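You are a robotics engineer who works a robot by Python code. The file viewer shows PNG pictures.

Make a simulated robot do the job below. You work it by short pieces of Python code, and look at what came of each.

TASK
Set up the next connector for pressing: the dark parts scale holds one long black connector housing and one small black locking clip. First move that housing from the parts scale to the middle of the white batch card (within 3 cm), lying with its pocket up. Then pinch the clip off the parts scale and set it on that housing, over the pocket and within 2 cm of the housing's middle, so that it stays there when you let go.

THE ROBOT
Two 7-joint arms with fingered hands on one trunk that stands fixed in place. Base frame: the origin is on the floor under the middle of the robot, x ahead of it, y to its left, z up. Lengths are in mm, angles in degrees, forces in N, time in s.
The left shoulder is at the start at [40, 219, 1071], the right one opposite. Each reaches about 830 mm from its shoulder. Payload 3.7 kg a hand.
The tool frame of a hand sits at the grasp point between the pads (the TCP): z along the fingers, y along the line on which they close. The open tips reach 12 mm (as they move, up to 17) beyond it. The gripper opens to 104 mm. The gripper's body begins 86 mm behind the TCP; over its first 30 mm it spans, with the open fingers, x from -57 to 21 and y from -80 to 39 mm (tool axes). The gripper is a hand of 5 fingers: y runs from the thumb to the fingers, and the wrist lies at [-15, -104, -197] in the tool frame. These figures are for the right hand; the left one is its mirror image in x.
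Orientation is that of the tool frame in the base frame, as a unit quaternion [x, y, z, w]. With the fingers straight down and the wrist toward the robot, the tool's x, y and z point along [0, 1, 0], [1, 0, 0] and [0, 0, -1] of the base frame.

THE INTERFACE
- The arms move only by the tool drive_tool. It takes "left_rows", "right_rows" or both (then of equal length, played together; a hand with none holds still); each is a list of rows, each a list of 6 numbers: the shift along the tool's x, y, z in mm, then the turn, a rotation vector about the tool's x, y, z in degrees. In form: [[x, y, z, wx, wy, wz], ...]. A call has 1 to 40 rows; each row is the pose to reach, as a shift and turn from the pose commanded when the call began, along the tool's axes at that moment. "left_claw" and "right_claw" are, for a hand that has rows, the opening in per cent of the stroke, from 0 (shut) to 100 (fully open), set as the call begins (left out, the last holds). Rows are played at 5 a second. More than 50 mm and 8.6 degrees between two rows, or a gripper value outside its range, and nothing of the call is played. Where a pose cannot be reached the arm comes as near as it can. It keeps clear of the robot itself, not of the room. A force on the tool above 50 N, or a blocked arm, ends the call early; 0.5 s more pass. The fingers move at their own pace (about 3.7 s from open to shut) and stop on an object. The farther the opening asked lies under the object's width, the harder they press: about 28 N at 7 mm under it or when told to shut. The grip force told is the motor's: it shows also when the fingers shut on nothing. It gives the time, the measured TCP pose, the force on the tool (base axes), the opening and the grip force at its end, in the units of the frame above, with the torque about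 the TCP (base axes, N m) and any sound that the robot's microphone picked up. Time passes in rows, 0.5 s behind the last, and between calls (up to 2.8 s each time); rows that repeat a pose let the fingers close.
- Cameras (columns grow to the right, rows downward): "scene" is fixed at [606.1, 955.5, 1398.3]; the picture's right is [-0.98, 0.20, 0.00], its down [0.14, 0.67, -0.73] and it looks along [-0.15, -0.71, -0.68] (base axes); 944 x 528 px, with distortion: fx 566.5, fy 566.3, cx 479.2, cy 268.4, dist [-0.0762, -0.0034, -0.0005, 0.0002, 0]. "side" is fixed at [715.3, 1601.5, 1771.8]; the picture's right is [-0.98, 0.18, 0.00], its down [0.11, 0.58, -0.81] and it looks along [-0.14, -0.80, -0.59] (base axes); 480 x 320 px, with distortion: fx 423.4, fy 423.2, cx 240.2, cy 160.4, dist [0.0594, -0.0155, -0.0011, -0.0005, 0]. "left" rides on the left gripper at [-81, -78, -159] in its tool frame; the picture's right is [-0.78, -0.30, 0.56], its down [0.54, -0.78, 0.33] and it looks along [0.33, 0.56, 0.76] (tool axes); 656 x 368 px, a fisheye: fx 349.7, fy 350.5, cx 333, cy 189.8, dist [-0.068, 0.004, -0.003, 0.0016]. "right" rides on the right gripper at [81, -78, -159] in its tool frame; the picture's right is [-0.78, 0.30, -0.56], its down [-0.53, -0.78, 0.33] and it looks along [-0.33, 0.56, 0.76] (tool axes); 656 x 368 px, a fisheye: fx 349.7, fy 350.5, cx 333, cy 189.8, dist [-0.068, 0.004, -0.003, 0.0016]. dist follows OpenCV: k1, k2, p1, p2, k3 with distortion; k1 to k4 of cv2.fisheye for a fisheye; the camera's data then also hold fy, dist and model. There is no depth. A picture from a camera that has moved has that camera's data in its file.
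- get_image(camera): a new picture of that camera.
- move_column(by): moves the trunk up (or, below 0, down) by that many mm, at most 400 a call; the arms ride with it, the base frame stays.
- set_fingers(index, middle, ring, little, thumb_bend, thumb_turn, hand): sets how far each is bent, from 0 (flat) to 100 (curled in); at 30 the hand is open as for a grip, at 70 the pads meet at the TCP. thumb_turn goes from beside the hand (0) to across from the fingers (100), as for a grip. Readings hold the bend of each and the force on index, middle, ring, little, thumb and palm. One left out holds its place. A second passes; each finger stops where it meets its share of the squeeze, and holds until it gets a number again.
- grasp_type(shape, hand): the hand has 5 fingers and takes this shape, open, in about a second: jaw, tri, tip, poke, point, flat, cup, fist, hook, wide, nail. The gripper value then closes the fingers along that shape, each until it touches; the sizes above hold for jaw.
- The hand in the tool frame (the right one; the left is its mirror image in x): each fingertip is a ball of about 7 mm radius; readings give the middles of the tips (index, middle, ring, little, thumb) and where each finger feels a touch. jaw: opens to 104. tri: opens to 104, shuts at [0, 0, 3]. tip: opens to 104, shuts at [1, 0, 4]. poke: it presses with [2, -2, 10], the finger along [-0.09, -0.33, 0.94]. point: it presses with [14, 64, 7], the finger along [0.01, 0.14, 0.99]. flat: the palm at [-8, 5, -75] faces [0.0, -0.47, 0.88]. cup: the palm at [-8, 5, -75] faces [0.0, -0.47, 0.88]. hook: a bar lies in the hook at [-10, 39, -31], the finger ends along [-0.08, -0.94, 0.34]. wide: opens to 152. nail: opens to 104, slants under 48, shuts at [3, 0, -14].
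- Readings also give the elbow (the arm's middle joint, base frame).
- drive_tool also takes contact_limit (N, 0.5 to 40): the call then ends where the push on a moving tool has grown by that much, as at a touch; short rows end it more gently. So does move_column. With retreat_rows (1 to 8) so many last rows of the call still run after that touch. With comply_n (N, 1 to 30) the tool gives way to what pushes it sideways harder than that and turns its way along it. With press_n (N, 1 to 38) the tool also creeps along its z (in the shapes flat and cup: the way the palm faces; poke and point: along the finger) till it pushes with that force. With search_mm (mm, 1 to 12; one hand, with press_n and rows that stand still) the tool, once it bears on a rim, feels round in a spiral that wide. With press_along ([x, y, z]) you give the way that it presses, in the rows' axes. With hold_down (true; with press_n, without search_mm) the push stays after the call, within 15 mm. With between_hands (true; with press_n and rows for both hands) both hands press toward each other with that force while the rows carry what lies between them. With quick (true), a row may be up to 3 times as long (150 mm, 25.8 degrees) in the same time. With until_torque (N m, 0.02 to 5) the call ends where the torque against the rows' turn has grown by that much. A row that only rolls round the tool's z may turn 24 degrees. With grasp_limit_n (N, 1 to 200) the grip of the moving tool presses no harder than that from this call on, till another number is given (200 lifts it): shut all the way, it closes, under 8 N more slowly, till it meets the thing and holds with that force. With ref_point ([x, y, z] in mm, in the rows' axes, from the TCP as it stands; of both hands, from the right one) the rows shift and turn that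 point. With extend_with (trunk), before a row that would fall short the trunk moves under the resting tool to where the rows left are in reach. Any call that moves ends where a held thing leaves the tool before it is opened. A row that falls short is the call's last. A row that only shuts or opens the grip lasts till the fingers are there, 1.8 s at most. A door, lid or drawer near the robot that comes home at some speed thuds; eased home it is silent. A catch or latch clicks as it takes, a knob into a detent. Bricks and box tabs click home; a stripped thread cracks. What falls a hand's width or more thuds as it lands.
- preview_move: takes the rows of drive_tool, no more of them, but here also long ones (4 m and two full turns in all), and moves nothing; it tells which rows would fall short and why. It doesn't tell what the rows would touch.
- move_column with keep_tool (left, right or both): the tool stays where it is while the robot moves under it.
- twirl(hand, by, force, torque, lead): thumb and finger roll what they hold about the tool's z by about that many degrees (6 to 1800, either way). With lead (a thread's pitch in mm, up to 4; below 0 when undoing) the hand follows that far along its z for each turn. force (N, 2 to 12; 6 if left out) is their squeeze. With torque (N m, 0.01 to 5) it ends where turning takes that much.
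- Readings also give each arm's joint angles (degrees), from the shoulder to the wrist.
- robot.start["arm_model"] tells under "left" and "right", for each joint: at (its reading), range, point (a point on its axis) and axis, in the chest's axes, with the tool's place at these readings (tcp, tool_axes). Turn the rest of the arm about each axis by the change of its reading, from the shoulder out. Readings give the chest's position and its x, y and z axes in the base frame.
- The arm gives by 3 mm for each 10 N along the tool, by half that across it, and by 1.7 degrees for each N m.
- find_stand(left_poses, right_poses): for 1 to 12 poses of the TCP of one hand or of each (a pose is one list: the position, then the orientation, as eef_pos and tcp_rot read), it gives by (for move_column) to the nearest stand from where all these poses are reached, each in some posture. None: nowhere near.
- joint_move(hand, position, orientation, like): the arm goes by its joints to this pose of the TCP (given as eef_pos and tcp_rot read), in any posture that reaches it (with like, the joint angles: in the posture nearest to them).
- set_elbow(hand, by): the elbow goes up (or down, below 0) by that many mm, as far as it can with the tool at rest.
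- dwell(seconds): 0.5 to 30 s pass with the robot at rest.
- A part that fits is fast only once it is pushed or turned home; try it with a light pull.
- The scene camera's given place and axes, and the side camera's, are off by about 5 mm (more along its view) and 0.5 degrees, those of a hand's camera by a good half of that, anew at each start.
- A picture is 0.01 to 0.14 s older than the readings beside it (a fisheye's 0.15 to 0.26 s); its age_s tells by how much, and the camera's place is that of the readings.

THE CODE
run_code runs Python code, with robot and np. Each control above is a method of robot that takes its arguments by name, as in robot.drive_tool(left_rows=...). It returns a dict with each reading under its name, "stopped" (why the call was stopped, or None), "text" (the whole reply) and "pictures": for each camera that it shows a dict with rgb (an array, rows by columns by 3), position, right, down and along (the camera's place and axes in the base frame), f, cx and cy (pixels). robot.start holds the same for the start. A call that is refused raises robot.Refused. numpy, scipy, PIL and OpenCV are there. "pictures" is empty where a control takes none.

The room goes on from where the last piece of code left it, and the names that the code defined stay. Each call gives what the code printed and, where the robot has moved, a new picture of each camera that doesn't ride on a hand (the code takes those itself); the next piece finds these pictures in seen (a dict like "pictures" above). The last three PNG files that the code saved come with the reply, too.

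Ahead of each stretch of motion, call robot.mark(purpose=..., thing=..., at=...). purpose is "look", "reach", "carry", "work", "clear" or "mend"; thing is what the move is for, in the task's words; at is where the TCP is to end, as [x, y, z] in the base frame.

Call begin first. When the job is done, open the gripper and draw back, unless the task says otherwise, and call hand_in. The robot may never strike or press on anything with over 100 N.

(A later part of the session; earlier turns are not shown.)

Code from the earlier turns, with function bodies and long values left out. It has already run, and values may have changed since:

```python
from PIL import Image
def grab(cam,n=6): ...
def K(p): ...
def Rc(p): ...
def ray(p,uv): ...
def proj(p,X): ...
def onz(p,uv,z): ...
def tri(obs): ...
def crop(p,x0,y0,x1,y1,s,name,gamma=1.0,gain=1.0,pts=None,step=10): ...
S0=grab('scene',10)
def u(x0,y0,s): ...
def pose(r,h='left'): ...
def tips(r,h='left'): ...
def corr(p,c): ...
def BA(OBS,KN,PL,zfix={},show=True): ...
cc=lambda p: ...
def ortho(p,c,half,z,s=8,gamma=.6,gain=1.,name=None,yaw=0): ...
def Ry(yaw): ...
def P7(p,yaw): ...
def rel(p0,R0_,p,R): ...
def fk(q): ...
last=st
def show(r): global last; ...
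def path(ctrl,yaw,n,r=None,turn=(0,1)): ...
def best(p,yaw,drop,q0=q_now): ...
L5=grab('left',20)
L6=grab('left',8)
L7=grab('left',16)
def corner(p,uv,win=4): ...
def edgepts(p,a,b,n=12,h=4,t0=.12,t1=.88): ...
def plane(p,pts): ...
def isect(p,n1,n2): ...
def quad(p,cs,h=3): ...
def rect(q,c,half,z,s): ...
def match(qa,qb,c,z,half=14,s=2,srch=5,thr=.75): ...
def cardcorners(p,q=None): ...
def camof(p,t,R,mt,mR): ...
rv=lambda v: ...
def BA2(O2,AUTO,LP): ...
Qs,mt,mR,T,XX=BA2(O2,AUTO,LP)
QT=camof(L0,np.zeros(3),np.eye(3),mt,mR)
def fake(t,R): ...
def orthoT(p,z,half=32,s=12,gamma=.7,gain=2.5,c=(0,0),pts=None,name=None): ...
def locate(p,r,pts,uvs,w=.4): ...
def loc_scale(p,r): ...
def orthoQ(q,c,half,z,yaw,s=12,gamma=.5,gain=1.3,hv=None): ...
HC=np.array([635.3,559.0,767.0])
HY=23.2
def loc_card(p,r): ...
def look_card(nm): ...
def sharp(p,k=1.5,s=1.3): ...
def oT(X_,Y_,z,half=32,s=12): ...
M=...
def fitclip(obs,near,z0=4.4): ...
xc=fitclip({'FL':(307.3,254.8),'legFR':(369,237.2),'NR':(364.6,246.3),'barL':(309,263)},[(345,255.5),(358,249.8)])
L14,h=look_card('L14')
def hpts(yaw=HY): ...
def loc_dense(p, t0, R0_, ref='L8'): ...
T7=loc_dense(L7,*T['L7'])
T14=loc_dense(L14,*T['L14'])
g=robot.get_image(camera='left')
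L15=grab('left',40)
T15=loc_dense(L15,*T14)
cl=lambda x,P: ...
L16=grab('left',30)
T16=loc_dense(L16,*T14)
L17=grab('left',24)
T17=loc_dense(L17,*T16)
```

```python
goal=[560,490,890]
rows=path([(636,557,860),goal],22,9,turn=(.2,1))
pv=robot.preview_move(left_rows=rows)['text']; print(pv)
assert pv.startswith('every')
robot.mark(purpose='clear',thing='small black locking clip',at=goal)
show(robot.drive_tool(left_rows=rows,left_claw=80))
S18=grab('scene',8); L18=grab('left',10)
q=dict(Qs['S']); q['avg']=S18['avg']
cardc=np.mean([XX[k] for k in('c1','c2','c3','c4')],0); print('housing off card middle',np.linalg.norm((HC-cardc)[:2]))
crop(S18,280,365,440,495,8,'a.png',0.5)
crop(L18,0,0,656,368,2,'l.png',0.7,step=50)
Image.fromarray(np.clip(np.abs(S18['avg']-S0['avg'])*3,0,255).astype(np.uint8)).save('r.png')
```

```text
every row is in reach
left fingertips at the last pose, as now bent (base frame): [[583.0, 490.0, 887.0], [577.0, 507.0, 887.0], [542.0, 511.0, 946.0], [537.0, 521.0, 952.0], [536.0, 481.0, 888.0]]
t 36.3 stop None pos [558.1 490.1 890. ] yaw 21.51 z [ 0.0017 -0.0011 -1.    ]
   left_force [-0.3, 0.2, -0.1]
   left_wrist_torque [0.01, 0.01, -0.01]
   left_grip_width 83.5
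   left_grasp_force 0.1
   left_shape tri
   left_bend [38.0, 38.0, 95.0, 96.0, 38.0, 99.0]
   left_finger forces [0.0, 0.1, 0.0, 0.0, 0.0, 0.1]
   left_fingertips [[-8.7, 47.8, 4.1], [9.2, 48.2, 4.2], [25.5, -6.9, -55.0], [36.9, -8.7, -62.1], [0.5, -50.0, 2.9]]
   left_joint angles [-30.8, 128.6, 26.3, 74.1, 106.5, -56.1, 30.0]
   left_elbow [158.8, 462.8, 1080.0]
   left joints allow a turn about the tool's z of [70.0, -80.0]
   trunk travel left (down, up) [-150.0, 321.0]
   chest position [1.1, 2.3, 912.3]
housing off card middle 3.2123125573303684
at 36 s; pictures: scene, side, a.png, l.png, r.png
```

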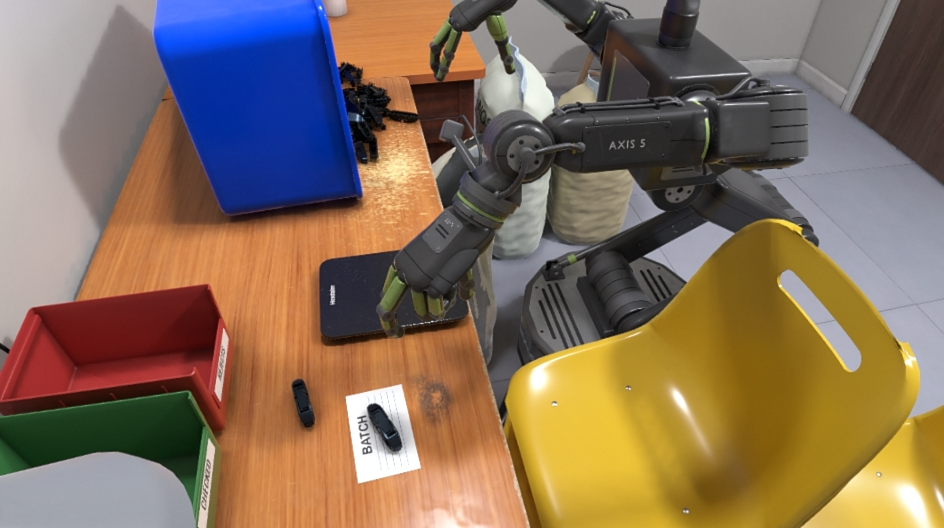

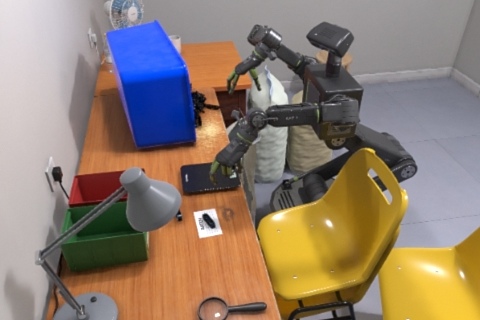

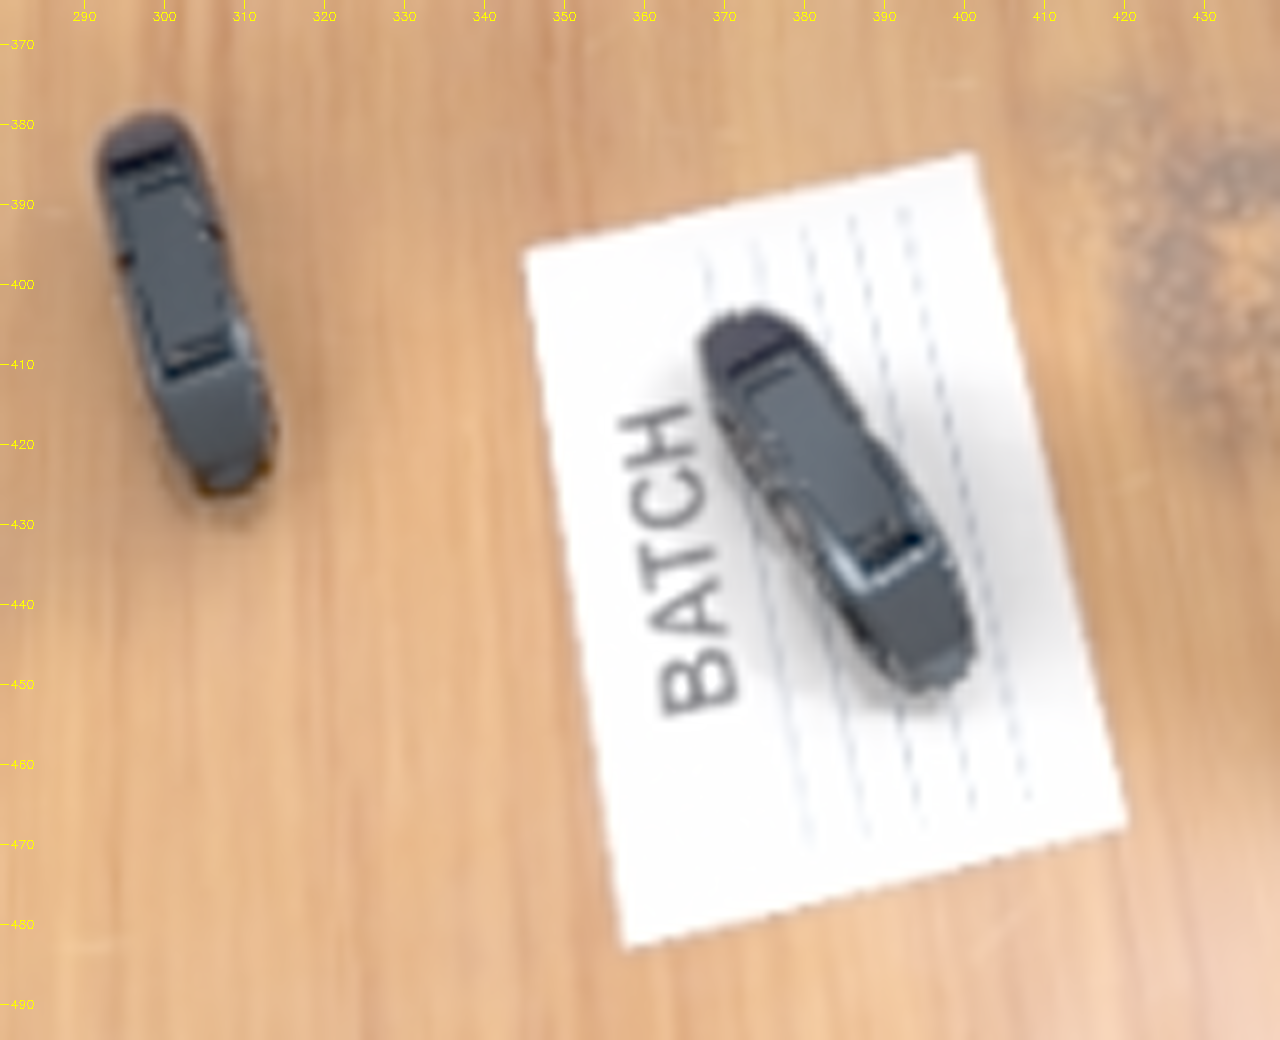

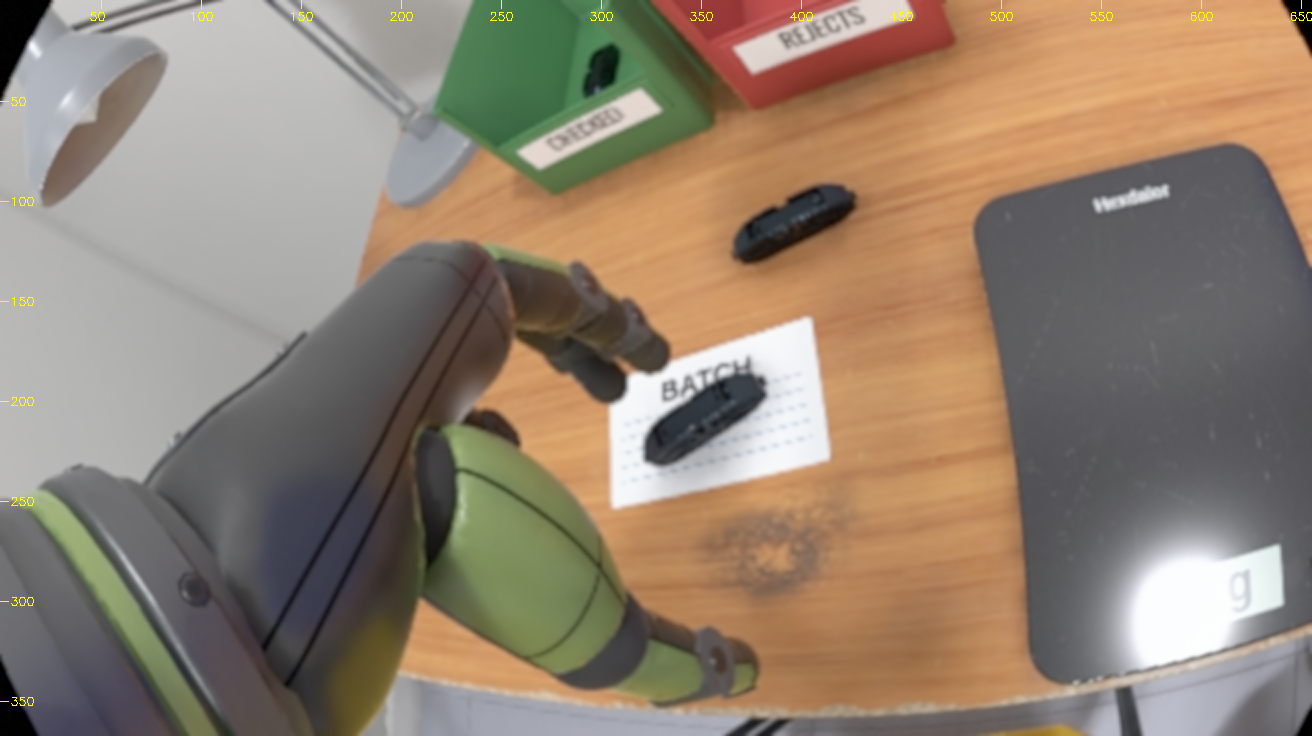

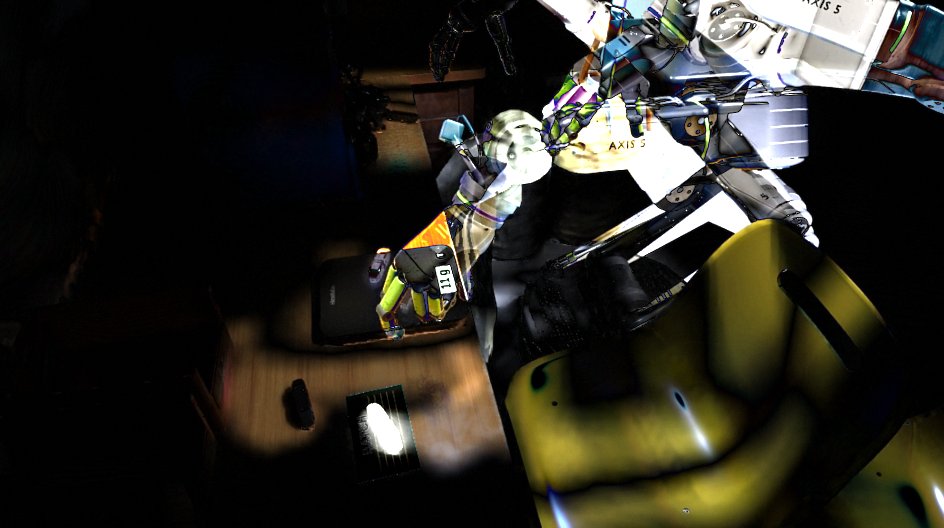

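Request:
hand_in()

```text
Handed in.
```

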